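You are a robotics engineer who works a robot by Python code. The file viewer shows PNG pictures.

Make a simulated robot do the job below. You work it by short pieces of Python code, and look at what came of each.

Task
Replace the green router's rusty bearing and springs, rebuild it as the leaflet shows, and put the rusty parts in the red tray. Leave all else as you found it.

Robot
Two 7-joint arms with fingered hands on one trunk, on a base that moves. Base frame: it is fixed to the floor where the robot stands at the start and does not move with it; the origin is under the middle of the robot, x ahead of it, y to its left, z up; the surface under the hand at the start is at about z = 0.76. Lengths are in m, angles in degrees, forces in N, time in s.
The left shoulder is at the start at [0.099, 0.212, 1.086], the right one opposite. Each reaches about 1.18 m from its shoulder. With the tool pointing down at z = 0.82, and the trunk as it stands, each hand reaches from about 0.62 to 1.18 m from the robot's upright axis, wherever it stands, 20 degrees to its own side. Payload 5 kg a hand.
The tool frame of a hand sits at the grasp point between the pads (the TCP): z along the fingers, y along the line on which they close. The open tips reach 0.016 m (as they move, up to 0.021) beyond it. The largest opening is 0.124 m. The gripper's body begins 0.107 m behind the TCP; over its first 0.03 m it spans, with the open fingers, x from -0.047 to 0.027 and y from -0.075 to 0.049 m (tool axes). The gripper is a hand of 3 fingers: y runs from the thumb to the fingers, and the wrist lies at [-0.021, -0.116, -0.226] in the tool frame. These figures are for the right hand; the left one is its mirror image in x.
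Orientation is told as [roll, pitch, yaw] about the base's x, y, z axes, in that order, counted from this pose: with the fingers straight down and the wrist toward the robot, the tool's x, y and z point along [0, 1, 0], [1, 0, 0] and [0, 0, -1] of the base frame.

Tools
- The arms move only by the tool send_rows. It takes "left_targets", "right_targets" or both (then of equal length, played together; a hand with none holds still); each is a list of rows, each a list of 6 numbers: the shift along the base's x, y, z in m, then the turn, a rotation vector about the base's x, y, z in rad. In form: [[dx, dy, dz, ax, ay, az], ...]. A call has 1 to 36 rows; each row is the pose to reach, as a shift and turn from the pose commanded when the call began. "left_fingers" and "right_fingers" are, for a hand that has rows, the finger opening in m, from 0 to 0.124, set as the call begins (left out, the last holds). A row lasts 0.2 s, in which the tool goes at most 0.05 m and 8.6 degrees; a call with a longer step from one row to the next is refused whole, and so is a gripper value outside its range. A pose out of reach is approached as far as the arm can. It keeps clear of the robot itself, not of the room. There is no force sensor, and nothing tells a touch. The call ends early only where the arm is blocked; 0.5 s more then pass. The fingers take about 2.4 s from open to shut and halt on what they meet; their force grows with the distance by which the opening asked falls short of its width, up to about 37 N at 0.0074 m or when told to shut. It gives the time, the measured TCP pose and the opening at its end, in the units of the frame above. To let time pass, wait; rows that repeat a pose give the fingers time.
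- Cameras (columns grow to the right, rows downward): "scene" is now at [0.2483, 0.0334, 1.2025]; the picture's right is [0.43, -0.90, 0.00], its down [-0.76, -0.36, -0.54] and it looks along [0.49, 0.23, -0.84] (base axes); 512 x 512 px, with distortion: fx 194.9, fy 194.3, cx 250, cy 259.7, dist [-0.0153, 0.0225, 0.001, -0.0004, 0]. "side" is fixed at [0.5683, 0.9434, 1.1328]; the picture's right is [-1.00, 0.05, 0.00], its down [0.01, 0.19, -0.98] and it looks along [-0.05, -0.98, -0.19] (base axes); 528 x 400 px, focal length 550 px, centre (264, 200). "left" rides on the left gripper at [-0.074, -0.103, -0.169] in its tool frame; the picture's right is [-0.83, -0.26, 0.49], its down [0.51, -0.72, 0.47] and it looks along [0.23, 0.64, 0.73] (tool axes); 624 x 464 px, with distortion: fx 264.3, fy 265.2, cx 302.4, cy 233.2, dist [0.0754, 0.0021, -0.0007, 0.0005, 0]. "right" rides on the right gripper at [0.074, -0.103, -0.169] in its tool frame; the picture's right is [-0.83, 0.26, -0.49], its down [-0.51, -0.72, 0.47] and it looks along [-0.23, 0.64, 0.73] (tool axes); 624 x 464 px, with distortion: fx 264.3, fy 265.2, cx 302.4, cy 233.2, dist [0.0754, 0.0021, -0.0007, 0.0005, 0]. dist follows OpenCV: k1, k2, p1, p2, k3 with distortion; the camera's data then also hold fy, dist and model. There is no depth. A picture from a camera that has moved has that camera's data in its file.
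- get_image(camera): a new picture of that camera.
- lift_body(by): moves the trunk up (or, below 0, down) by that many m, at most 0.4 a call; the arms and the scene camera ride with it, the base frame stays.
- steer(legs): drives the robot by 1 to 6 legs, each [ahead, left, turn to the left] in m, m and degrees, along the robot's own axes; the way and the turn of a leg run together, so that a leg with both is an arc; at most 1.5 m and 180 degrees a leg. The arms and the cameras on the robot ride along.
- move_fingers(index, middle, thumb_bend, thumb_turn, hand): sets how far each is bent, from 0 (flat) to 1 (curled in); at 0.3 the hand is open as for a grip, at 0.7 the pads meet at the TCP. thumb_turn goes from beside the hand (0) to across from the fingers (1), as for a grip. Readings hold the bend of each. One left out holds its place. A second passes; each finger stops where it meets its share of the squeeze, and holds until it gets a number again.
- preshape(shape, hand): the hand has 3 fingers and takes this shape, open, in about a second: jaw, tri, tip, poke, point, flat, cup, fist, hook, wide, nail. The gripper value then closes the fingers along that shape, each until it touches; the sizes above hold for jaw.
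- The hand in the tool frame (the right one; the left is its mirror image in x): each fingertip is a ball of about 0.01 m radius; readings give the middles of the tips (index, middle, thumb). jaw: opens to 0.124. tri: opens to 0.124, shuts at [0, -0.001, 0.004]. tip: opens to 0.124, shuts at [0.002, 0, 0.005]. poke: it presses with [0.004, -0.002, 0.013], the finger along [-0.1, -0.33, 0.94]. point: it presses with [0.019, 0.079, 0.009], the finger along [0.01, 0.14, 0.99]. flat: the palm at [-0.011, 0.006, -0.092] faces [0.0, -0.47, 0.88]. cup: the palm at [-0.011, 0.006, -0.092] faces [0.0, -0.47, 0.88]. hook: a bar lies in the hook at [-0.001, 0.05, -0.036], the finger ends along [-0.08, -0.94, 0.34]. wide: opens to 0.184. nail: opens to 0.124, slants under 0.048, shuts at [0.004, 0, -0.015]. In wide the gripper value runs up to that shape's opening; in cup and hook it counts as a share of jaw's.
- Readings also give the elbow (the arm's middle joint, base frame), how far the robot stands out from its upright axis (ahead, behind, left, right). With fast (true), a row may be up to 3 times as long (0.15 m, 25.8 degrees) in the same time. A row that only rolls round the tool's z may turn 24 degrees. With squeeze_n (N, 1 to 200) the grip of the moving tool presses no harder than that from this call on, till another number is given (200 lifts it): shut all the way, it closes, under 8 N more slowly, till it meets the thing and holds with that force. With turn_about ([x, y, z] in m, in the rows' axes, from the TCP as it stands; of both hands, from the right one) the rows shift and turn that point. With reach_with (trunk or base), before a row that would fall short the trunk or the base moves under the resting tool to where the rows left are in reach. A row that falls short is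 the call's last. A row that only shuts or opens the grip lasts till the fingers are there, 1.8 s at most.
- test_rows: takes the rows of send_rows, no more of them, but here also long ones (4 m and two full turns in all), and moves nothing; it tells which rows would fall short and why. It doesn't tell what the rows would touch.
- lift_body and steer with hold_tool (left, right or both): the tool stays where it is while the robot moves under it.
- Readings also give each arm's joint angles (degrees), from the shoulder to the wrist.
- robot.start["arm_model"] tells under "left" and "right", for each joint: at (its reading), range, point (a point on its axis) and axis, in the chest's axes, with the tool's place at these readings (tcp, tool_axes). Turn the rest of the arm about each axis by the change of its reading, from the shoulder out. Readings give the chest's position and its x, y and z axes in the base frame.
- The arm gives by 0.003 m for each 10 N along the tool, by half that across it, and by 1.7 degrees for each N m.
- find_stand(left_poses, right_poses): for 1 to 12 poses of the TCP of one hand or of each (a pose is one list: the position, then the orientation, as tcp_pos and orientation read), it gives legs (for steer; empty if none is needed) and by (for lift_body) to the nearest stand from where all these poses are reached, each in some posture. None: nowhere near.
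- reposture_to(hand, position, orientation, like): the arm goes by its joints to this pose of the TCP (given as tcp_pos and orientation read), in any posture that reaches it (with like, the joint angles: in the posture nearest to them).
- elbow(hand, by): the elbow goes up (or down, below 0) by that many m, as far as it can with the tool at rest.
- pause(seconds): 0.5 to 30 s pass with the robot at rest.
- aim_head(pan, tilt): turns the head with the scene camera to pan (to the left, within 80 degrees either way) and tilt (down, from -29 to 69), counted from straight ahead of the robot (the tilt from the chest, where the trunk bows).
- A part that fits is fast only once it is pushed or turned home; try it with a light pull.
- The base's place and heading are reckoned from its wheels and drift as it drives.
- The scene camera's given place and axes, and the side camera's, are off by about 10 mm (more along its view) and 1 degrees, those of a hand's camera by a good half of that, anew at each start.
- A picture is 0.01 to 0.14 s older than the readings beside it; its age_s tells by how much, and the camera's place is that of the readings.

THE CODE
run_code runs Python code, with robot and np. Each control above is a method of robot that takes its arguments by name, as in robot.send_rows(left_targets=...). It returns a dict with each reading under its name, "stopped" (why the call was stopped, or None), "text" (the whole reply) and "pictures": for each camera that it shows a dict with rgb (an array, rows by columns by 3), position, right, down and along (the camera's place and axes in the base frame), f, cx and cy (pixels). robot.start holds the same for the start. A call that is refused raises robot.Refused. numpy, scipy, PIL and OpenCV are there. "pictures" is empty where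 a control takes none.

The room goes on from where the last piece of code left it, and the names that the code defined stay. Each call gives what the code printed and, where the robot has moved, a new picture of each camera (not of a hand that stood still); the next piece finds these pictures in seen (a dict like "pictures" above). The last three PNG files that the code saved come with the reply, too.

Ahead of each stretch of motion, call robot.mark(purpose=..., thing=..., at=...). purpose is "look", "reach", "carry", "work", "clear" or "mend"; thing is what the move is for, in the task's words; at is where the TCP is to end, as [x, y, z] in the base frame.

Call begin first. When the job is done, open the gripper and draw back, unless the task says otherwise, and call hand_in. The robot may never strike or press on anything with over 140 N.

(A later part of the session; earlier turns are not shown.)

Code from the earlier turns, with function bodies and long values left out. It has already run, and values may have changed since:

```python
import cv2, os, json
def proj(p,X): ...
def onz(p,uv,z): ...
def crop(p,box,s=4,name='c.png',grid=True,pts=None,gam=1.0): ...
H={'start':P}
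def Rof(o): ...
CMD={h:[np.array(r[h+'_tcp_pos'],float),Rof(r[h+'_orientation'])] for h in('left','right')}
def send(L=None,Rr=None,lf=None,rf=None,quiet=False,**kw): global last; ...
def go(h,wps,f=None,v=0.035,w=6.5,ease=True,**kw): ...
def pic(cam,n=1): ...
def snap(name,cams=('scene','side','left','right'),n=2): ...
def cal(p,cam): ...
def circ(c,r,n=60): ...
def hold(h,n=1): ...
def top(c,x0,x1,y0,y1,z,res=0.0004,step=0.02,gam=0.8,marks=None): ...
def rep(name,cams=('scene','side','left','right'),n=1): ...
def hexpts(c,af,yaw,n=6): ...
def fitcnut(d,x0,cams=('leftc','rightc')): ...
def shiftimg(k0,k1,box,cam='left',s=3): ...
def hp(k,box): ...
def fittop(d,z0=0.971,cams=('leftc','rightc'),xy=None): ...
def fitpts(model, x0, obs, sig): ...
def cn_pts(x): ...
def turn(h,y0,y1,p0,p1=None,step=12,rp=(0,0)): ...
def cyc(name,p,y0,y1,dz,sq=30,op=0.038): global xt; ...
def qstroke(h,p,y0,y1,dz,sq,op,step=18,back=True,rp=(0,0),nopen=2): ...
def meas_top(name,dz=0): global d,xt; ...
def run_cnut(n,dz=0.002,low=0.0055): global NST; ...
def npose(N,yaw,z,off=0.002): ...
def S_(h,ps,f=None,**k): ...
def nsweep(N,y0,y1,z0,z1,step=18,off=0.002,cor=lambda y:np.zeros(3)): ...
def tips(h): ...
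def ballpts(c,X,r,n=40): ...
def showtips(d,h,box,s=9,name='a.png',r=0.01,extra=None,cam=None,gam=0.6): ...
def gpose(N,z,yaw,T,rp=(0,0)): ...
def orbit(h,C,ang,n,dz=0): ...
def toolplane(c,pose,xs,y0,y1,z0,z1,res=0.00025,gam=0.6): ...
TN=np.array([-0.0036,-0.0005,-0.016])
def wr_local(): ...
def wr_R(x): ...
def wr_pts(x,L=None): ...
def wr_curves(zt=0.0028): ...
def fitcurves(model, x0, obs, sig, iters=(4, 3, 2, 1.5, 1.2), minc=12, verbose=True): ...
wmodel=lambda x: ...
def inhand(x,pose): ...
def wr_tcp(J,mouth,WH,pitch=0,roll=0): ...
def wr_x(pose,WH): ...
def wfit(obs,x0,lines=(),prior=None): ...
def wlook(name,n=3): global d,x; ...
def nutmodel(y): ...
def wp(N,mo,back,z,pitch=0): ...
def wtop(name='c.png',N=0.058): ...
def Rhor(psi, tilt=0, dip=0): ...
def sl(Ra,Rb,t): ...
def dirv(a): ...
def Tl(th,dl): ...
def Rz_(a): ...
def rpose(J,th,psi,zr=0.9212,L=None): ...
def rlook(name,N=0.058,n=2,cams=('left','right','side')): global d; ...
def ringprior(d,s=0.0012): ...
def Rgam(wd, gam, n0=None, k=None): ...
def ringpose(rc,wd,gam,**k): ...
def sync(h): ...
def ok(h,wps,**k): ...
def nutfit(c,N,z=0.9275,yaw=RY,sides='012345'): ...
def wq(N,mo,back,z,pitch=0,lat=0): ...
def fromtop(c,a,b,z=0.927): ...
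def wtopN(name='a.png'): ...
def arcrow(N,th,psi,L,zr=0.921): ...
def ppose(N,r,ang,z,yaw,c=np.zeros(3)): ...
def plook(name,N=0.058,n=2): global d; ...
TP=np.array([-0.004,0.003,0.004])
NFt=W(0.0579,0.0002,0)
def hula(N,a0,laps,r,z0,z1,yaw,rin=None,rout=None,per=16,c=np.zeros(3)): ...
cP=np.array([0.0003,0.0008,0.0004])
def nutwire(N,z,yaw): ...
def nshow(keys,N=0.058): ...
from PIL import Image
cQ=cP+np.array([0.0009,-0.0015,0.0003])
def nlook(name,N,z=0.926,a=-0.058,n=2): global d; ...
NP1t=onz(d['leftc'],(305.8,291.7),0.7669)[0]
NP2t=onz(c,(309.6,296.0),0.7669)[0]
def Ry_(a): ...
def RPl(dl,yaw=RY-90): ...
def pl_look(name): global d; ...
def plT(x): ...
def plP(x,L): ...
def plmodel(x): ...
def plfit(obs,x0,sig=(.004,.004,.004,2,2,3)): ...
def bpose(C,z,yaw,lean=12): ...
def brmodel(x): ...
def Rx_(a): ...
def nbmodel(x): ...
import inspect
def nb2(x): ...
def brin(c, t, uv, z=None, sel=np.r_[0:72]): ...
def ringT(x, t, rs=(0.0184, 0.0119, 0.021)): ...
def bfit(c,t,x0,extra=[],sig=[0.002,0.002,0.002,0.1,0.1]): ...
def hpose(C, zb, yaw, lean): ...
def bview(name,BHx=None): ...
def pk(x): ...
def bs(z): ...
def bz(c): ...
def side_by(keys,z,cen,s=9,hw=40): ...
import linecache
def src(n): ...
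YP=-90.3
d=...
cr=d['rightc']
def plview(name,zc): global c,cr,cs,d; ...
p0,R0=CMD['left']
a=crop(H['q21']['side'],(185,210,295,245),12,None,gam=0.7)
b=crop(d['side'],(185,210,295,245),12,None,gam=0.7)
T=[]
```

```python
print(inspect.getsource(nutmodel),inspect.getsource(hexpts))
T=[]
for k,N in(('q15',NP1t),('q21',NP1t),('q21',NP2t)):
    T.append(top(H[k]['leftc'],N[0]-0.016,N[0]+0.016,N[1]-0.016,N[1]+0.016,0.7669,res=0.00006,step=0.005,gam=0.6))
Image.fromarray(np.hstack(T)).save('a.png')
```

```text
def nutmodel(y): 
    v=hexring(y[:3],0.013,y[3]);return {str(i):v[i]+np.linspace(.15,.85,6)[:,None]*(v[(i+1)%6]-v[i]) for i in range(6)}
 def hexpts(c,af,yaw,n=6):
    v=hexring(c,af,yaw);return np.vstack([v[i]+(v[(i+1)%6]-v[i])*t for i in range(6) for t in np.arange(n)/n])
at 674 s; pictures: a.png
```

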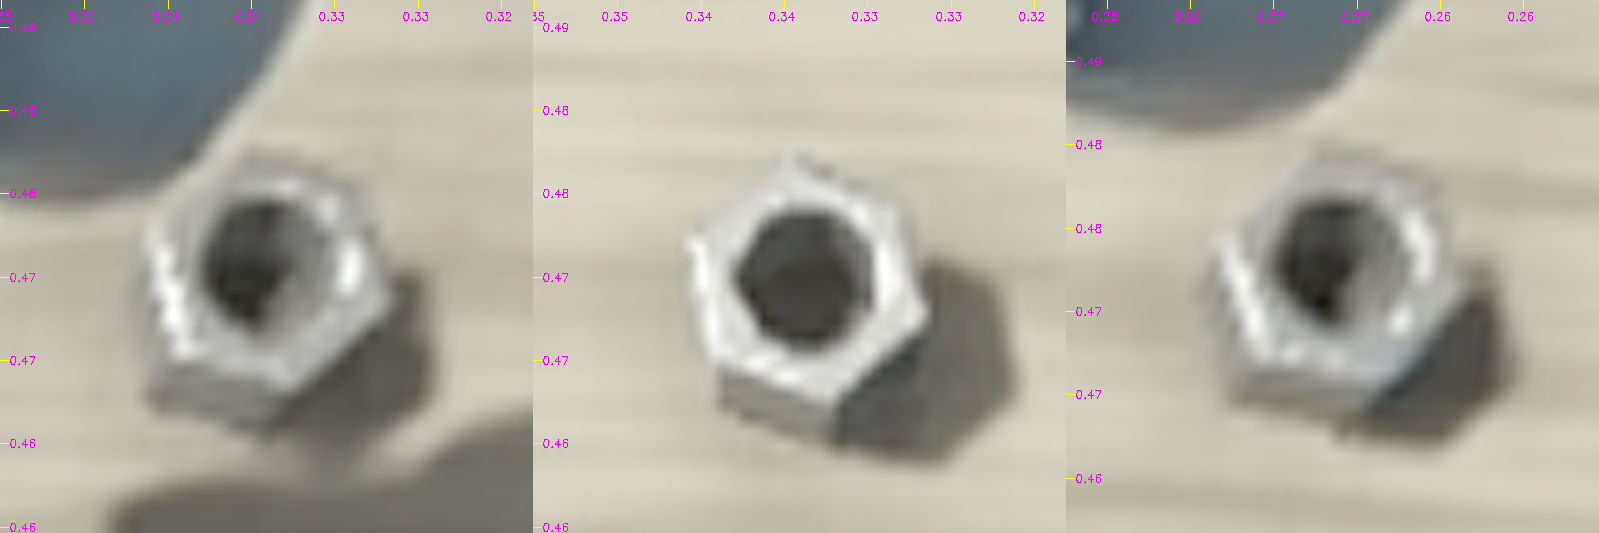

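```python
TN2=np.array([-0.0043,-0.0008,-0.016])
p0,R0=CMD['left']
pd,Rd=gpose(NP2t,0.7715,-68,TN2);print(pd)
w1=[(p0+[0.002,0,0.012],RPl(3,YP),0.01),(p0+[0.016,0,0.05],RPl(3,YP),0.02),(np.array([0.606,0.10,1.03]),RPl(0,-86))]
w2=[(np.array([0.585,0.18,1.04]),Rof([0,0,-78])),(np.array([0.50,0.275,1.0]),Rof([0,0,-72])),(pd+[-0.002,0.004,0.13],Rof([0,0,-70])),(pd+[0,0,0.018],Rd,0.025)]
if ok('left',w1+w2+[(pd,Rd)]):
    go('left',w1,v=0.03)
    robot.mark(purpose='reach',thing='stud nut',at=[float(v) for v in pd])
    last=robot.preshape(shape='nail',hand='left')
    go('left',w2,f=0.024,v=0.035,squeeze_n=6)
    d=rep('t0',('left','side'),2);c=d['leftc'];N=NP2t
    a=top(c,N[0]-0.016,N[0]+0.016,N[1]-0.016,N[1]+0.016,0.7669,res=0.00005,step=0.005,gam=0.6,marks=hexpts(N,0.013,19,3))
    b=showtips(d,'left',(255,235,335,315),8,None,r=0.008,extra=nutwire(N,0.7604,19))
    Image.fromarray(np.hstack([a[:640,:640],b])).save('a.png')
```

```text
[0.4769 0.2673 0.7555]
t 676.5 stopped None
left [0.608, 0.0996, 1.0301] [0.1, -0.1, -86.1] w 0.0584 err mm [ 2.  -0.4  0.1] deg [-0.1 -0.1 -0.1] 
   tips [[0.0, 0.0391, 0.0045], [0.0133, -0.0051, -0.0557], [-0.0003, -0.0397, 0.0041]] q [89.8, 40.9, -48.3, 102.2, 93.5, -84.1, -32.5]
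t 681.2 stopped None
left [0.4779, 0.2667, 0.7728] [0.0, 0.0, -68.0] w 0.0252 err mm [ 1.  -0.6 -0.7] deg [ 0.  0. -0.] 
   tips [[-0.0052, 0.0223, -0.0148], [0.0125, -0.0036, -0.0557], [-0.0038, -0.0228, -0.0161]] q [56.1, 68.3, -48.1, 115.9, 85.4, -51.0, -34.8]
left true tcp [0.4775 0.2649 0.7724] router [-0.083   0.1777  0.7724] dev mm [ 0.6 -2.4 -1.1] deg [-0.1  0.1  0.2]
at 681 s; pictures: scene, left, side, a.png
```

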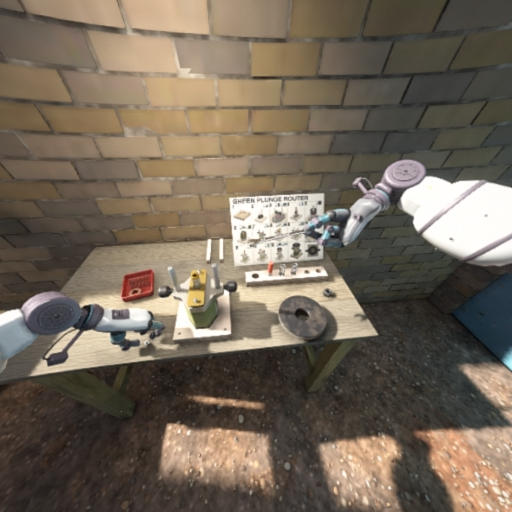

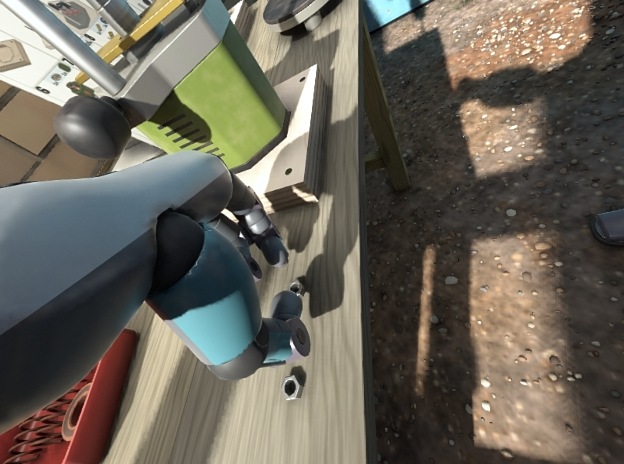

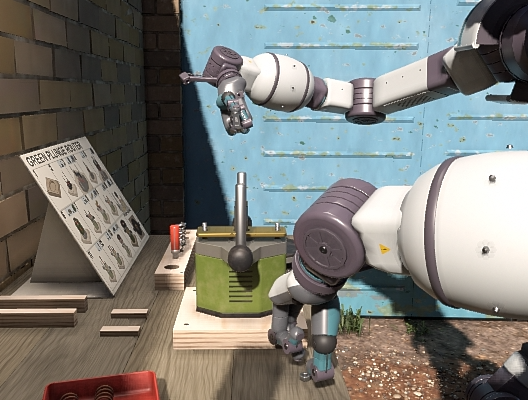

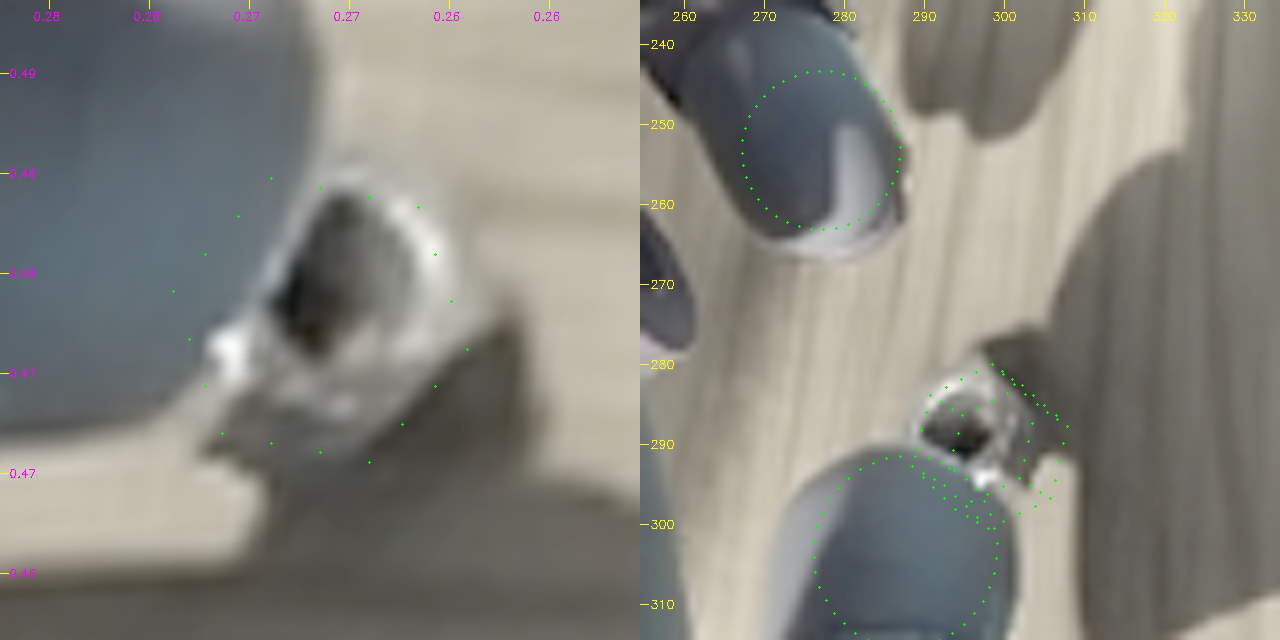

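```python
N=NP1t
a=top(c,N[0]-0.016,N[0]+0.016,N[1]-0.016,N[1]+0.016,0.7669,res=0.00005,step=0.005,gam=0.6,marks=hexpts(N,0.013,12,3))
m=proj(d['sidec'],NP2t)[0].astype(int)
b=showtips(d,'left',(m[0]-20,m[1]-25,m[0]+20,m[1]+15),16,None,cam='side',r=0.008,gam=0.7,extra=nutwire(NP2t,0.7604,19))
Image.fromarray(np.hstack([a[:640,:640],b[:640,:640]])).save('a.png')
for k in('q14','q15','q20','q21'): print(k,H[k]['leftt'][0]-H[k]['cmd']['left'][0],np.array(H[k]['r']['left_tcp_pos'])-H[k]['cmd']['left'][0])
cs=H['s38']['sidec'];m=proj(cs,NP1t)[0].astype(int)
crop(cs,(m[0]-25,m[1]-28,m[0]+15,m[1]+12),20,'b.png',gam=0.7,pts=proj(cs,np.vstack([nutwire(NP2t,0.7604,19),nutwire(NP1t,0.7604,12)])))
```

```text
q14 [-0.0003 -0.0022  0.0003] [ 0.0003 -0.0016  0.0017]
q15 [-0.0015 -0.0018 -0.0001] [-0.0006 -0.0006 -0.0004]
q20 [ 0.0005 -0.0019  0.0004] [ 0.0008 -0.0006 -0.0004]
q21 [-0.0015 -0.0016  0.0006] [-0.0007 -0.001   0.0009]
at 681 s; pictures: a.png, b.png
```

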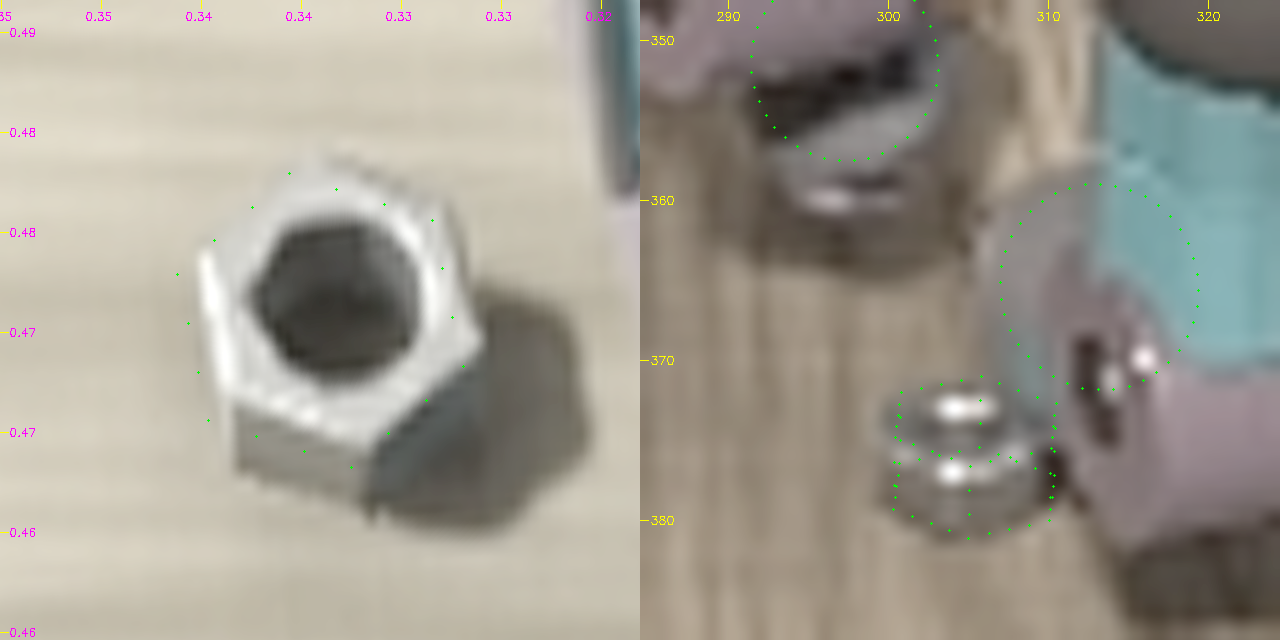

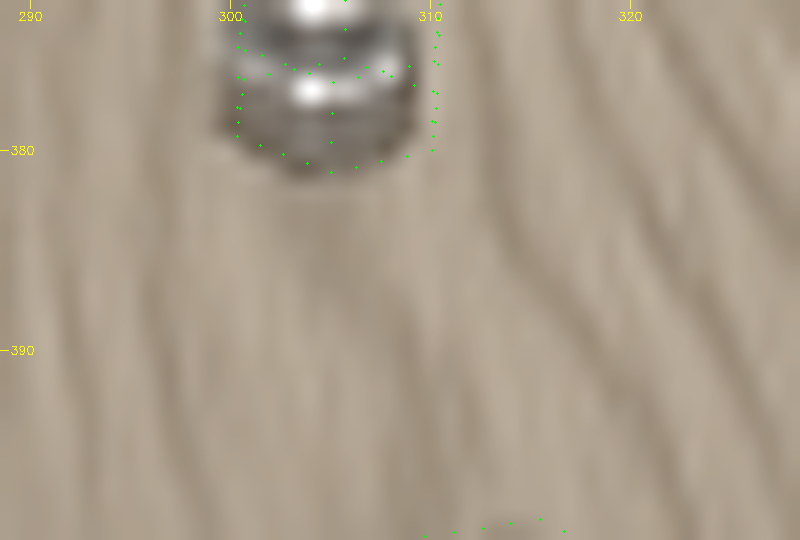

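```python
pd2=pd+[0.0009,0.0015,0]
send(L=[(pd2+[0,0,z],Rd) for z in(0.013,0.008,0.004,0.0015,0.0,-0.0002)])
d=rep('t1',('left',),2);c=d['leftc'];pp,R=d['leftt']
NPX=np.array([0.4744,0.2655,0.7669])
a=showtips(d,'left',(255,240,325,310),9,None,r=0.008,extra=nutwire(NPX,0.7604,19))
print('nut in tool',R.T@(NPX-pp))
Image.fromarray(a).save('a.png')
```

```text
t 682.4 stopped None
left [0.4789, 0.2692, 0.7542] [0.0, 0.0, -68.0] w 0.0252 err mm [ 1.1  0.4 -1.1] deg [0. 0. 0.] 
   tips [[-0.0052, 0.0223, -0.0148], [0.0125, -0.0036, -0.0557], [-0.0038, -0.0228, -0.0161]] q [55.1, 67.6, -48.5, 114.4, 85.0, -50.0, -36.3]
left true tcp [0.4773 0.2678 0.7547] router [-0.0833  0.1806  0.7547] dev mm [-0.5 -1.  -0.6] deg [0.  0.1 0.2]
nut in tool [-0.0036  0.0011 -0.0122]
at 682 s; pictures: scene, left, side, a.png
```

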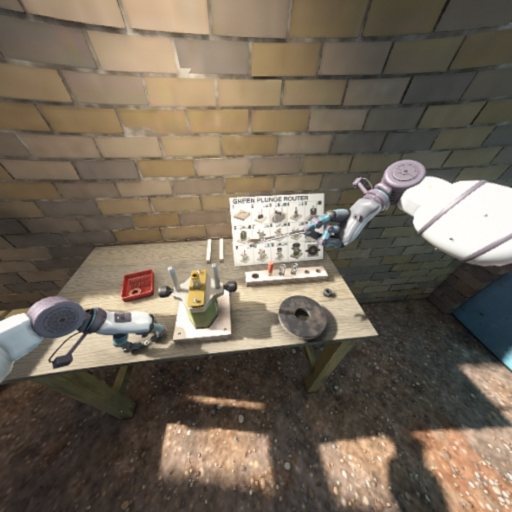

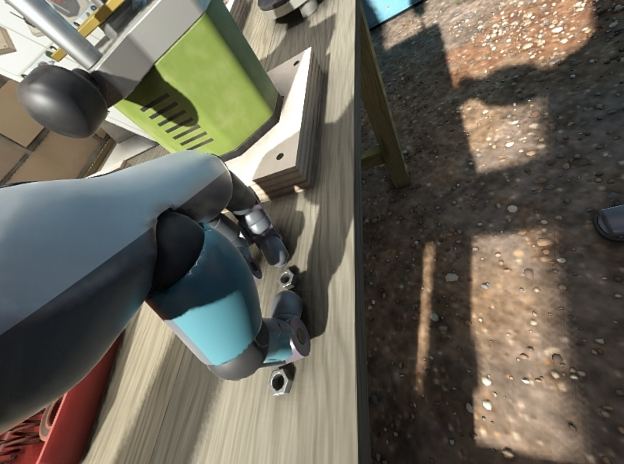

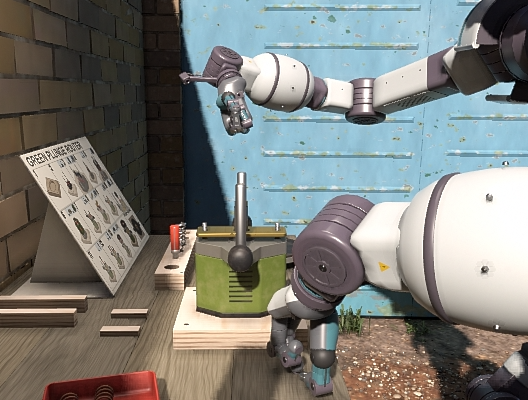

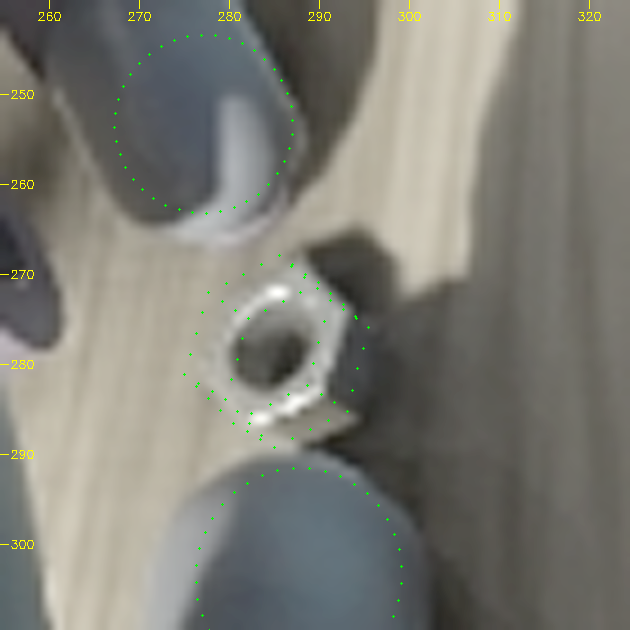

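```python
pd3=pd2+[0.0002,-0.0010,-0.0018]
send(L=[(pd3,Rd)]*2)
send(L=hold('left',1),lf=0.0,squeeze_n=6)
send(L=hold('left',2),lf=0.0)
d=rep('t2',('left',),2);c=d['leftc']
a=crop(c,(260,250,315,305),11,None,gam=0.6)
robot.mark(purpose='carry',thing='stud nut',at=[float(v) for v in gpose(NFt,0.937,-55,TN2)[0]])
send(L=[(pd3+[0,0,z],Rd) for z in(0.004,0.011,0.019,0.027)])
d=rep('t3',('left','side'),2);c=d['leftc']
b=crop(c,(260,250,315,305),11,None,gam=0.6)
Image.fromarray(np.hstack([a,b])).save('a.png')
pp,R=d['leftt'];m=proj(d['sidec'],pp+R@TN2)[0].astype(int)
crop(d['side'],(m[0]-22,m[1]-18,m[0]+22,m[1]+22),20,'b.png',gam=0.7)
```

```text
t 683.1 stopped None
left [0.4783, 0.268, 0.7549] [-0.1, -0.1, -67.8] w 0.0247 err mm [0.3 0.2 1.2] deg [-0.1  0.1  0.2] 
   tips [[-0.0044, 0.0206, -0.0148], [0.0125, -0.0036, -0.0557], [-0.0038, -0.0228, -0.0161]] q [55.0, 67.5, -48.5, 114.5, 84.9, -49.9, -36.2]
t 684.5 stopped None
left [0.4782, 0.2678, 0.7548] [0.0, 0.0, -67.9] w 0.0085 err mm [ 0.2 -0.   1.1] deg [0.  0.  0.1] 
   tips [[-0.006, 0.0112, -0.0155], [0.0127, -0.0052, -0.0599], [-0.0028, -0.0171, -0.0173]] q [55.1, 67.5, -48.5, 114.5, 84.8, -49.9, -36.1]
t 685.0 stopped None
left [0.4784, 0.2681, 0.7551] [-0.2, 0.0, -67.8] w 0.0073 err mm [0.4 0.3 1.4] deg [-0.1  0.2  0.2] 
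   tips [[-0.006, 0.0112, -0.0155], [0.0128, -0.0046, -0.066], [-0.0033, -0.0164, -0.0169]] q [55.1, 67.5, -48.5, 114.5, 84.8, -49.9, -36.2]
left true tcp [0.4781 0.2669 0.7541] router [-0.0825  0.1797  0.7541] dev mm [ 0.1 -0.9  0.4] deg [0.  0.  0.3]
t 686.2 stopped None
left [0.4791, 0.2677, 0.781] [0.1, 0.0, -67.9] w 0.0062 err mm [ 1.1 -0.1  0.3] deg [ 0.  -0.1  0.1] 
   tips [[-0.006, 0.0112, -0.0155], [0.0138, -0.0032, -0.0706], [-0.003, -0.0153, -0.0153]] q [56.3, 68.5, -47.3, 116.2, 85.8, -51.7, -34.7]
left true tcp [0.479  0.2669 0.7813] router [-0.0816  0.1797  0.7813] dev mm [ 1.  -1.   0.6] deg [ 0.1 -0.1  0.2]
at 686 s; pictures: scene, left, side, a.png, b.png
```

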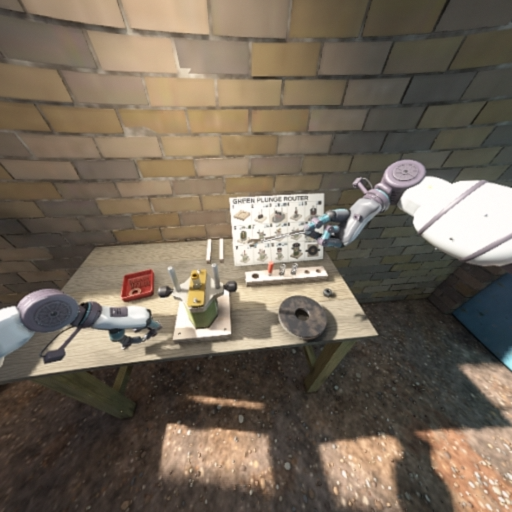

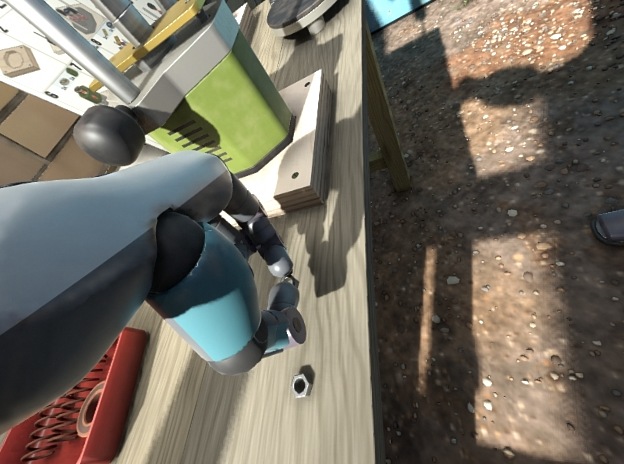

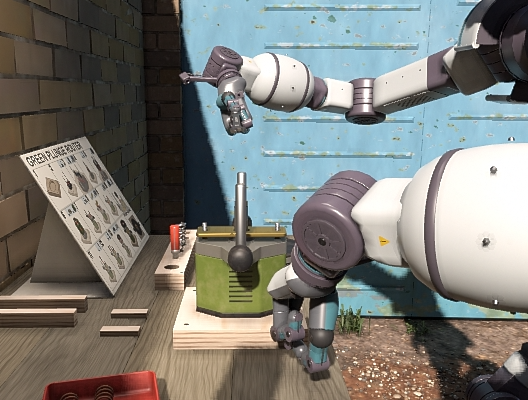

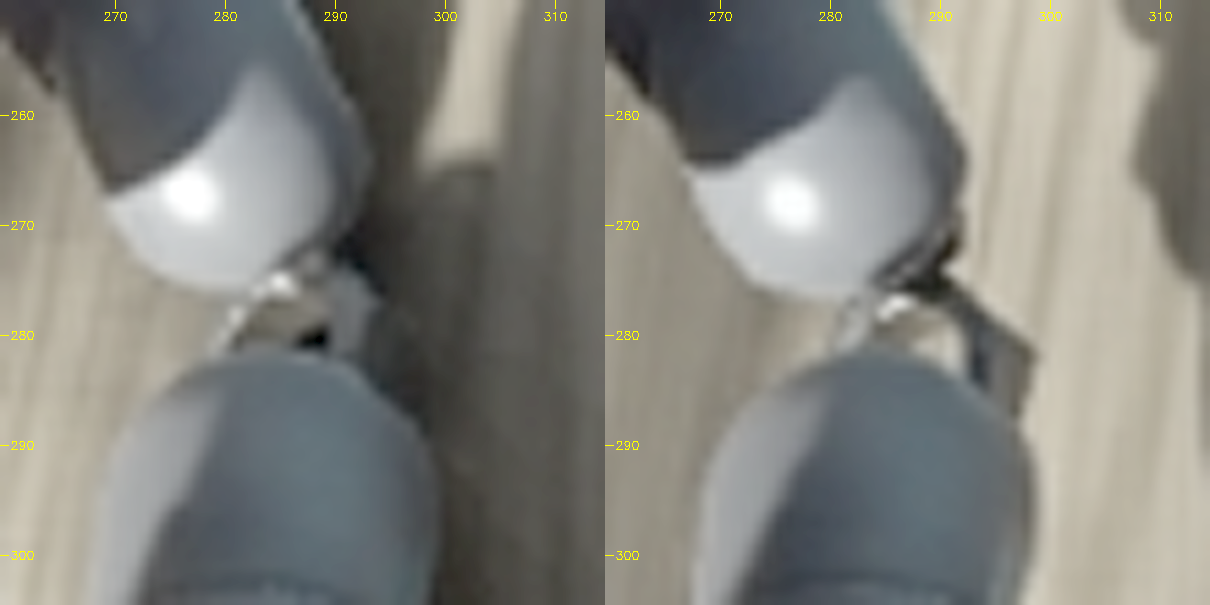

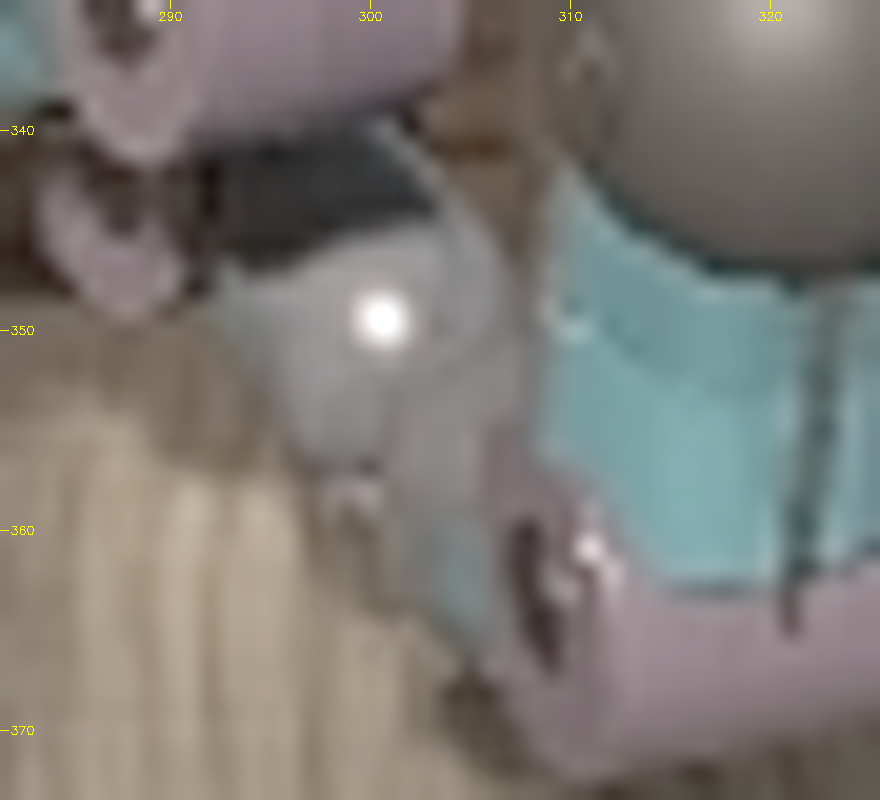

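```python
pg,Rg=gpose(NFt,0.959,-35,TN2)
wps=[(pd3+[0.006,0.006,0.12],Rof([0,0,-66])),(np.array([0.545,0.27,1.0]),Rof([0,0,-58])),(np.array([0.615,0.18,1.03]),Rof([0,0,-46])),(pg+[0.004,0.004,0.075],Rof([0,0,-36])),(pg+[0,0,0.02],Rg),(pg,Rg,0.012)]
def n3(name,X,hw=(22,16,14),n=3,ex=None):
    global d,c,cs,cr
    d=rep(name,('left','side','right'),n);c=d['leftc'];cs=d['sidec'];cr=d['rightc'];T=[]
    for cam,h in zip((c,cs,cr),hw):
        m=proj(cam,X)[0].round().astype(int);s=int(560/(2*h))
        t=crop(cam,(m[0]-h,m[1]-h,m[0]+h,m[1]+h),s,None,gam=0.6,pts=None if ex is None else proj(cam,ex));T.append(np.pad(t,((0,560),(0,560),(0,0)))[:560,:560])
    Image.fromarray(np.hstack(T)).save('a.png')
if ok('left',wps+[gpose(NFt,0.937,-35,TN2),gpose(NFt,0.937,-80,TN2),gpose(NFt,0.937,-125,TN2)]):
    go('left',wps,v=0.028,w=4)
    n3('t4',np.r_[NFt[:2],0.942],ex=circ(np.r_[NFt[:2],0.933],0.004,12))
```

```text
t 691.0 stopped None
left [0.6178, 0.0864, 0.9428] [0.2, -0.1, -35.0] w 0.0 err mm [ 1.1 -0.3 -0.2] deg [ 0.1 -0.2  0. ] 
   tips [[-0.007, 0.0056, -0.0141], [0.0135, -0.0048, -0.0653], [-0.0027, -0.0105, -0.0173]] q [81.5, 43.4, -52.8, 115.3, 54.8, -75.6, 24.5]
left true tcp [0.6173 0.0854 0.9434] router [0.0616 0.0021 0.9434] dev mm [ 0.6 -1.3  0.4] deg [ 0.1 -0.2  0.2]
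right true tcp [ 0.5575 -0.2337  1.094 ] router [ 0.0105 -0.3185  1.094 ] dev mm [-0.5 -0.1 -0.2] deg [ 0.1 -0.2  0.1]
at 693 s; pictures: scene, left, side, a.png
```

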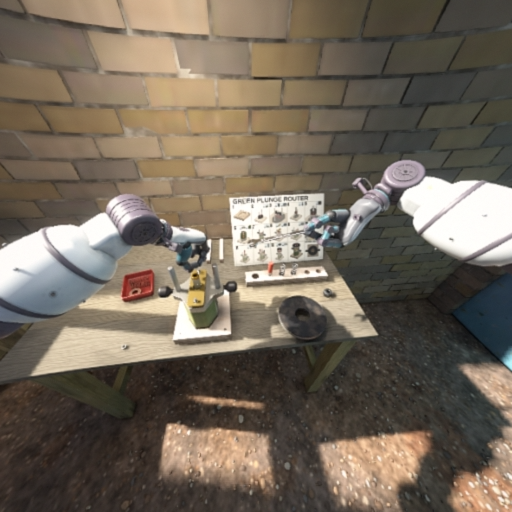

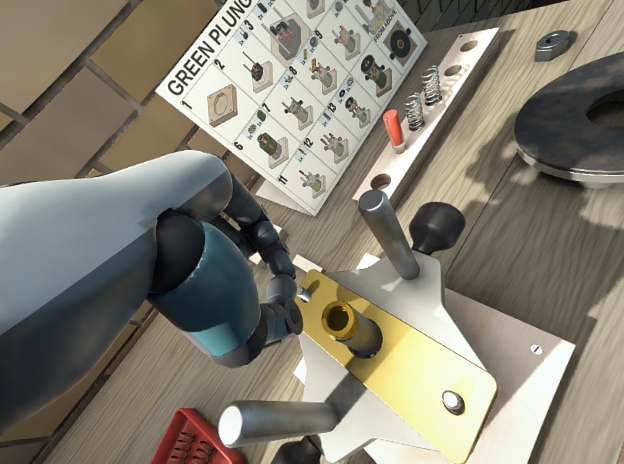

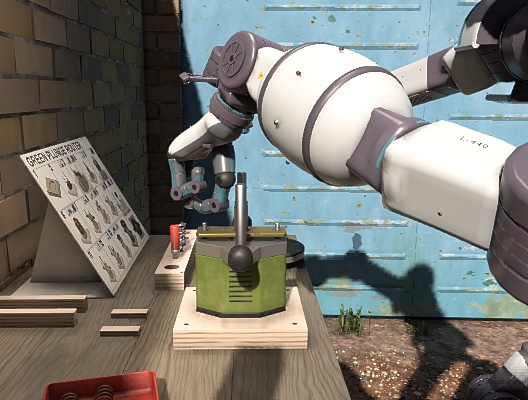

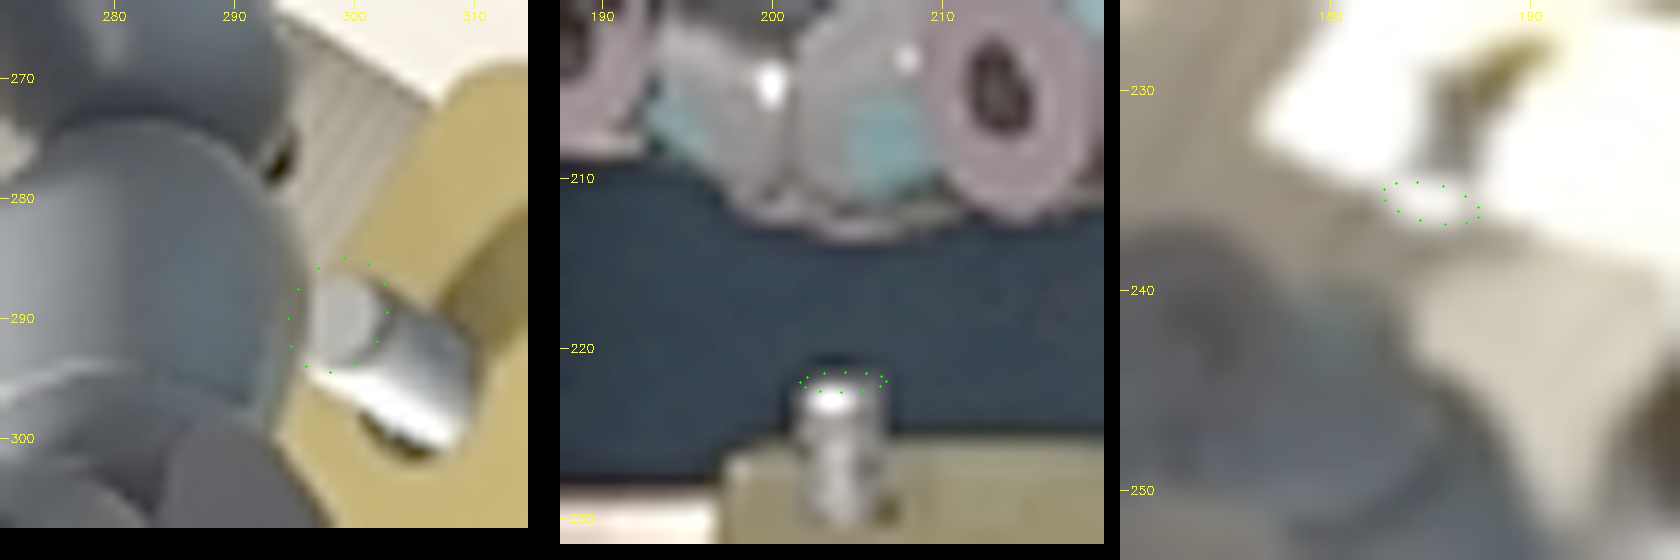

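```python
sc=pic('scene',6);H['t4']['scene']=sc
crop(sc,(40,240,260,400),7,'a.png',gam=0.8)
crop(d['side'],(0,280,400,400),4,'b.png',gam=0.8)
old=H['s28']
crop(sc,(0,340,512,512),3,'c.png',gam=0.7)
```

```text
at 693 s; pictures: a.png, b.png, c.png
```

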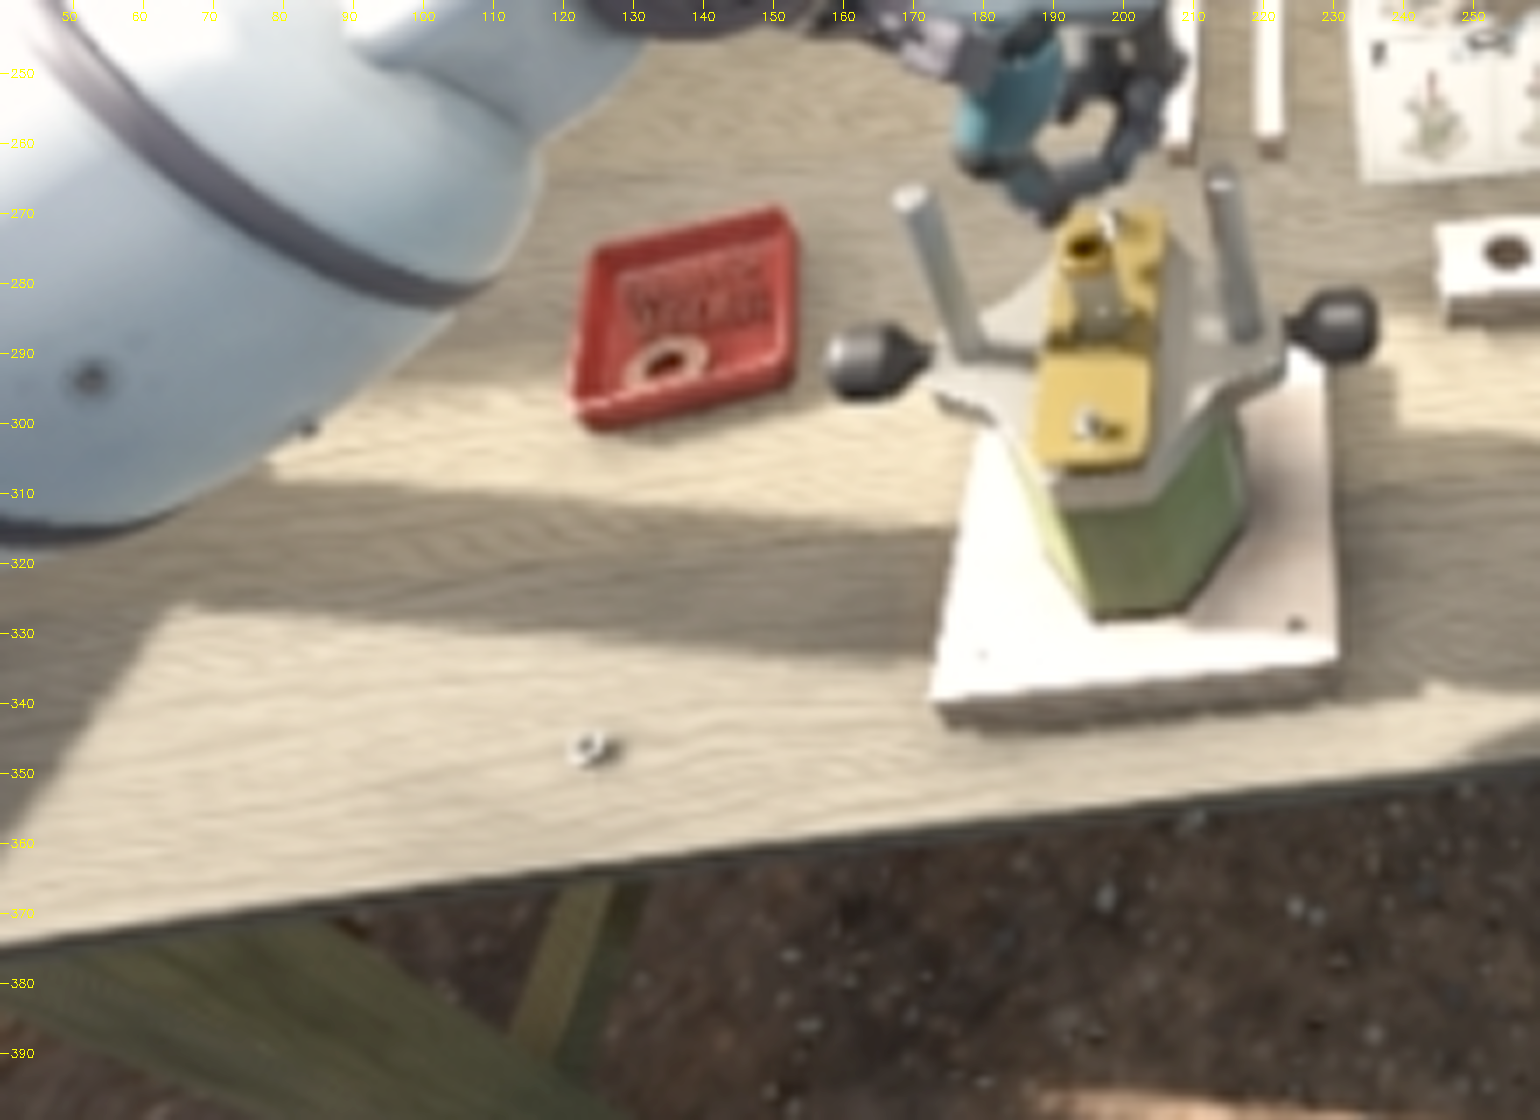

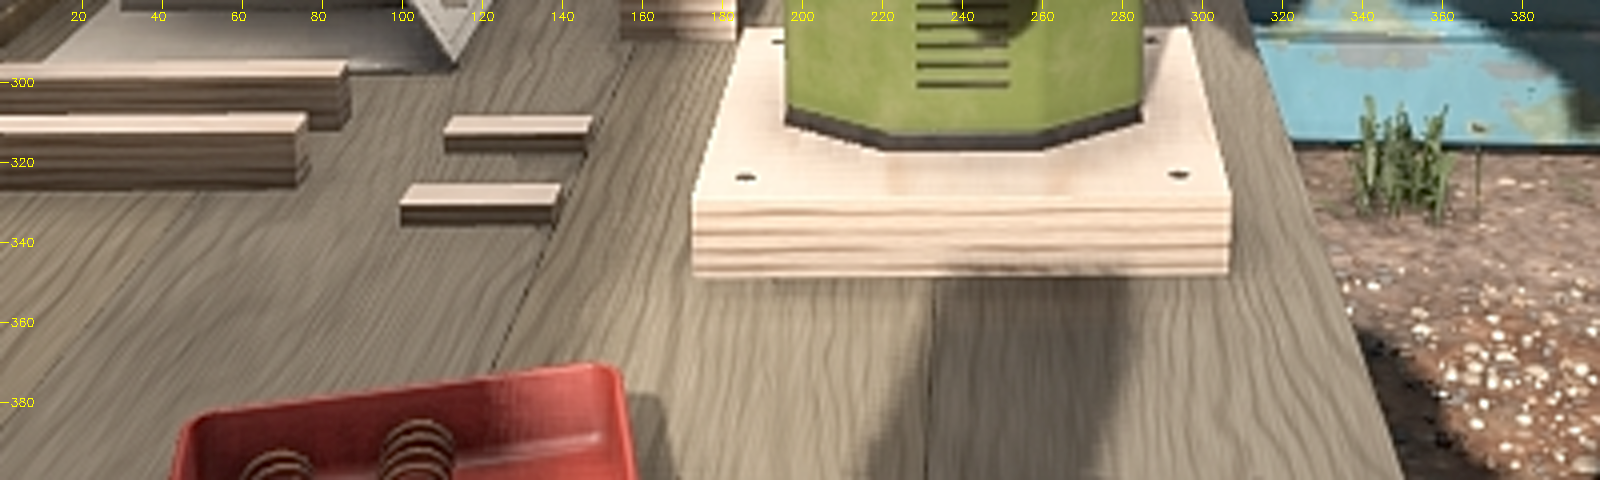

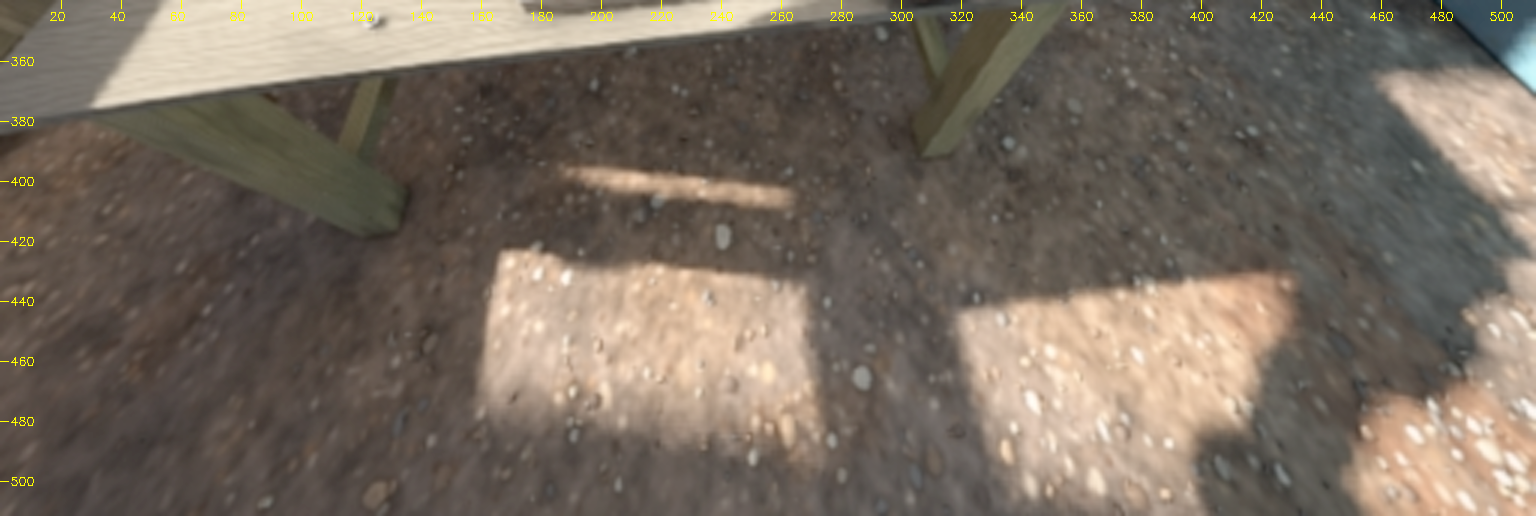

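```python
scc=cal(sc,'scene')
X=onz(scc,np.array([[83.3,300.7]]),0.764)[0];print(X)
a=crop(sc,(63,281,103,321),16,None,gam=0.8)
k=[k for k in H if 'scene' in H[k]][-8:];print(k)
b=crop(seen['scene'],(63,281,103,321),16,None,gam=0.8)
Image.fromarray(np.hstack([a,b])).save('a.png')
print(proj(d['leftc'],X),proj(d['rightc'],X),proj(d['sidec'],X))
m=proj(d['rightc'],X)[0].astype(int)
crop(d['rightc'],(m[0]-40,m[1]-40,m[0]+40,m[1]+40),10,'b.png',gam=0.8,pts=[m])
```

```text
[0.6771 0.5435 0.764 ]
['r3', 'r6', 'r7', 'r21', 'r22', 's10', 's18', 's21']
[[ 74.9071 767.5311]] [[141.3486 236.6053]] [[103.0801 552.9108]]
at 693 s; pictures: a.png, b.png
```

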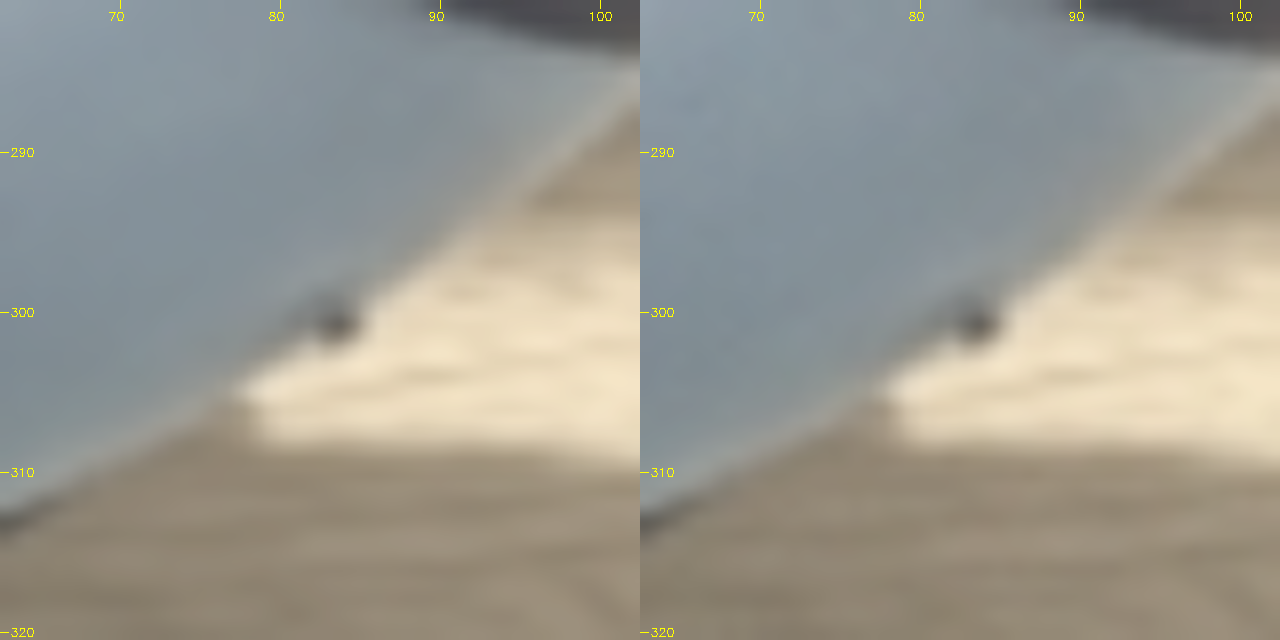

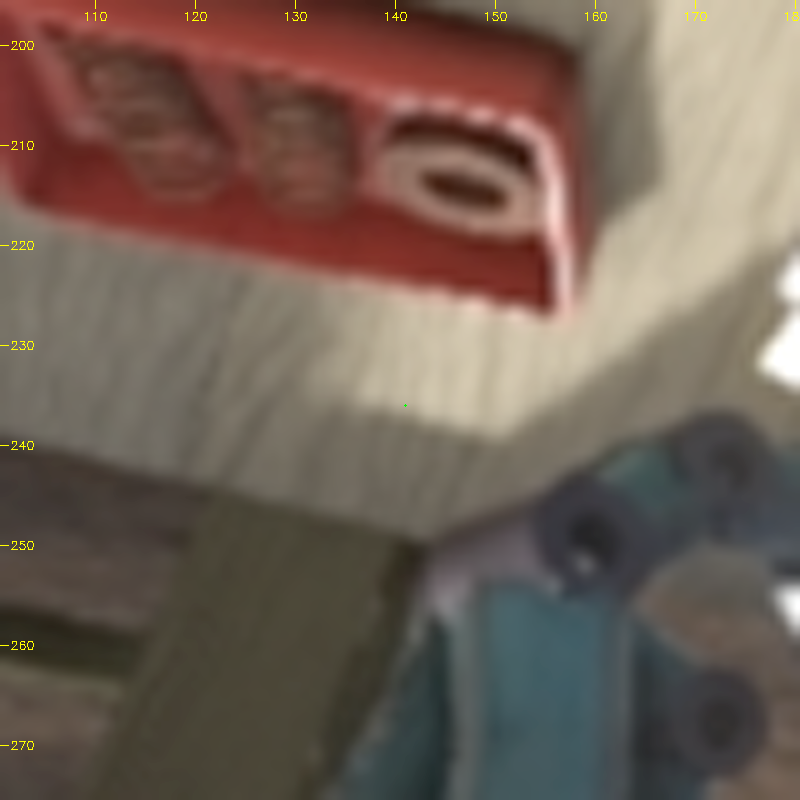

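```python
d5=snap('t5',('scene','side','left','right'),6)
def dif(a,b,g=6):
    A=cv2.GaussianBlur(a['rgb'].astype(np.float32),(0,0),0.7);B=cv2.GaussianBlur(b['rgb'].astype(np.float32),(0,0),0.7)
    # local gain
    ga=cv2.GaussianBlur(A,(0,0),6)+5;gb=cv2.GaussianBlur(B,(0,0),6)+5
    D=(A+5)/ga-(B+5)/gb
    return np.clip(128+D*ga*g,0,255).astype(np.uint8)
print([ (k,np.array(H[k]['scene']['position']).round(4)) for k in ('s21','t4','t5')])
Image.fromarray(cv2.resize(dif(d5['right'],H['s38']['right']),None,fx=2.4,fy=2.4,interpolation=cv2.INTER_CUBIC)).save('a.png')
Image.fromarray(cv2.resize(dif(d5['scene'],H['s21']['scene'])[200:],None,fx=3,fy=3,interpolation=cv2.INTER_CUBIC)).save('b.png')
Image.fromarray(cv2.resize(d5['right']['rgb'],None,fx=2.4,fy=2.4,interpolation=cv2.INTER_CUBIC)).save('c.png')
```

```text
[('s21', array([ 0.1445, -0.0138,  1.3813])), ('t4', array([ 0.1441, -0.0138,  1.3824])), ('t5', array([ 0.1441, -0.0138,  1.3824]))]
at 693 s; pictures: a.png, b.png, c.png
```

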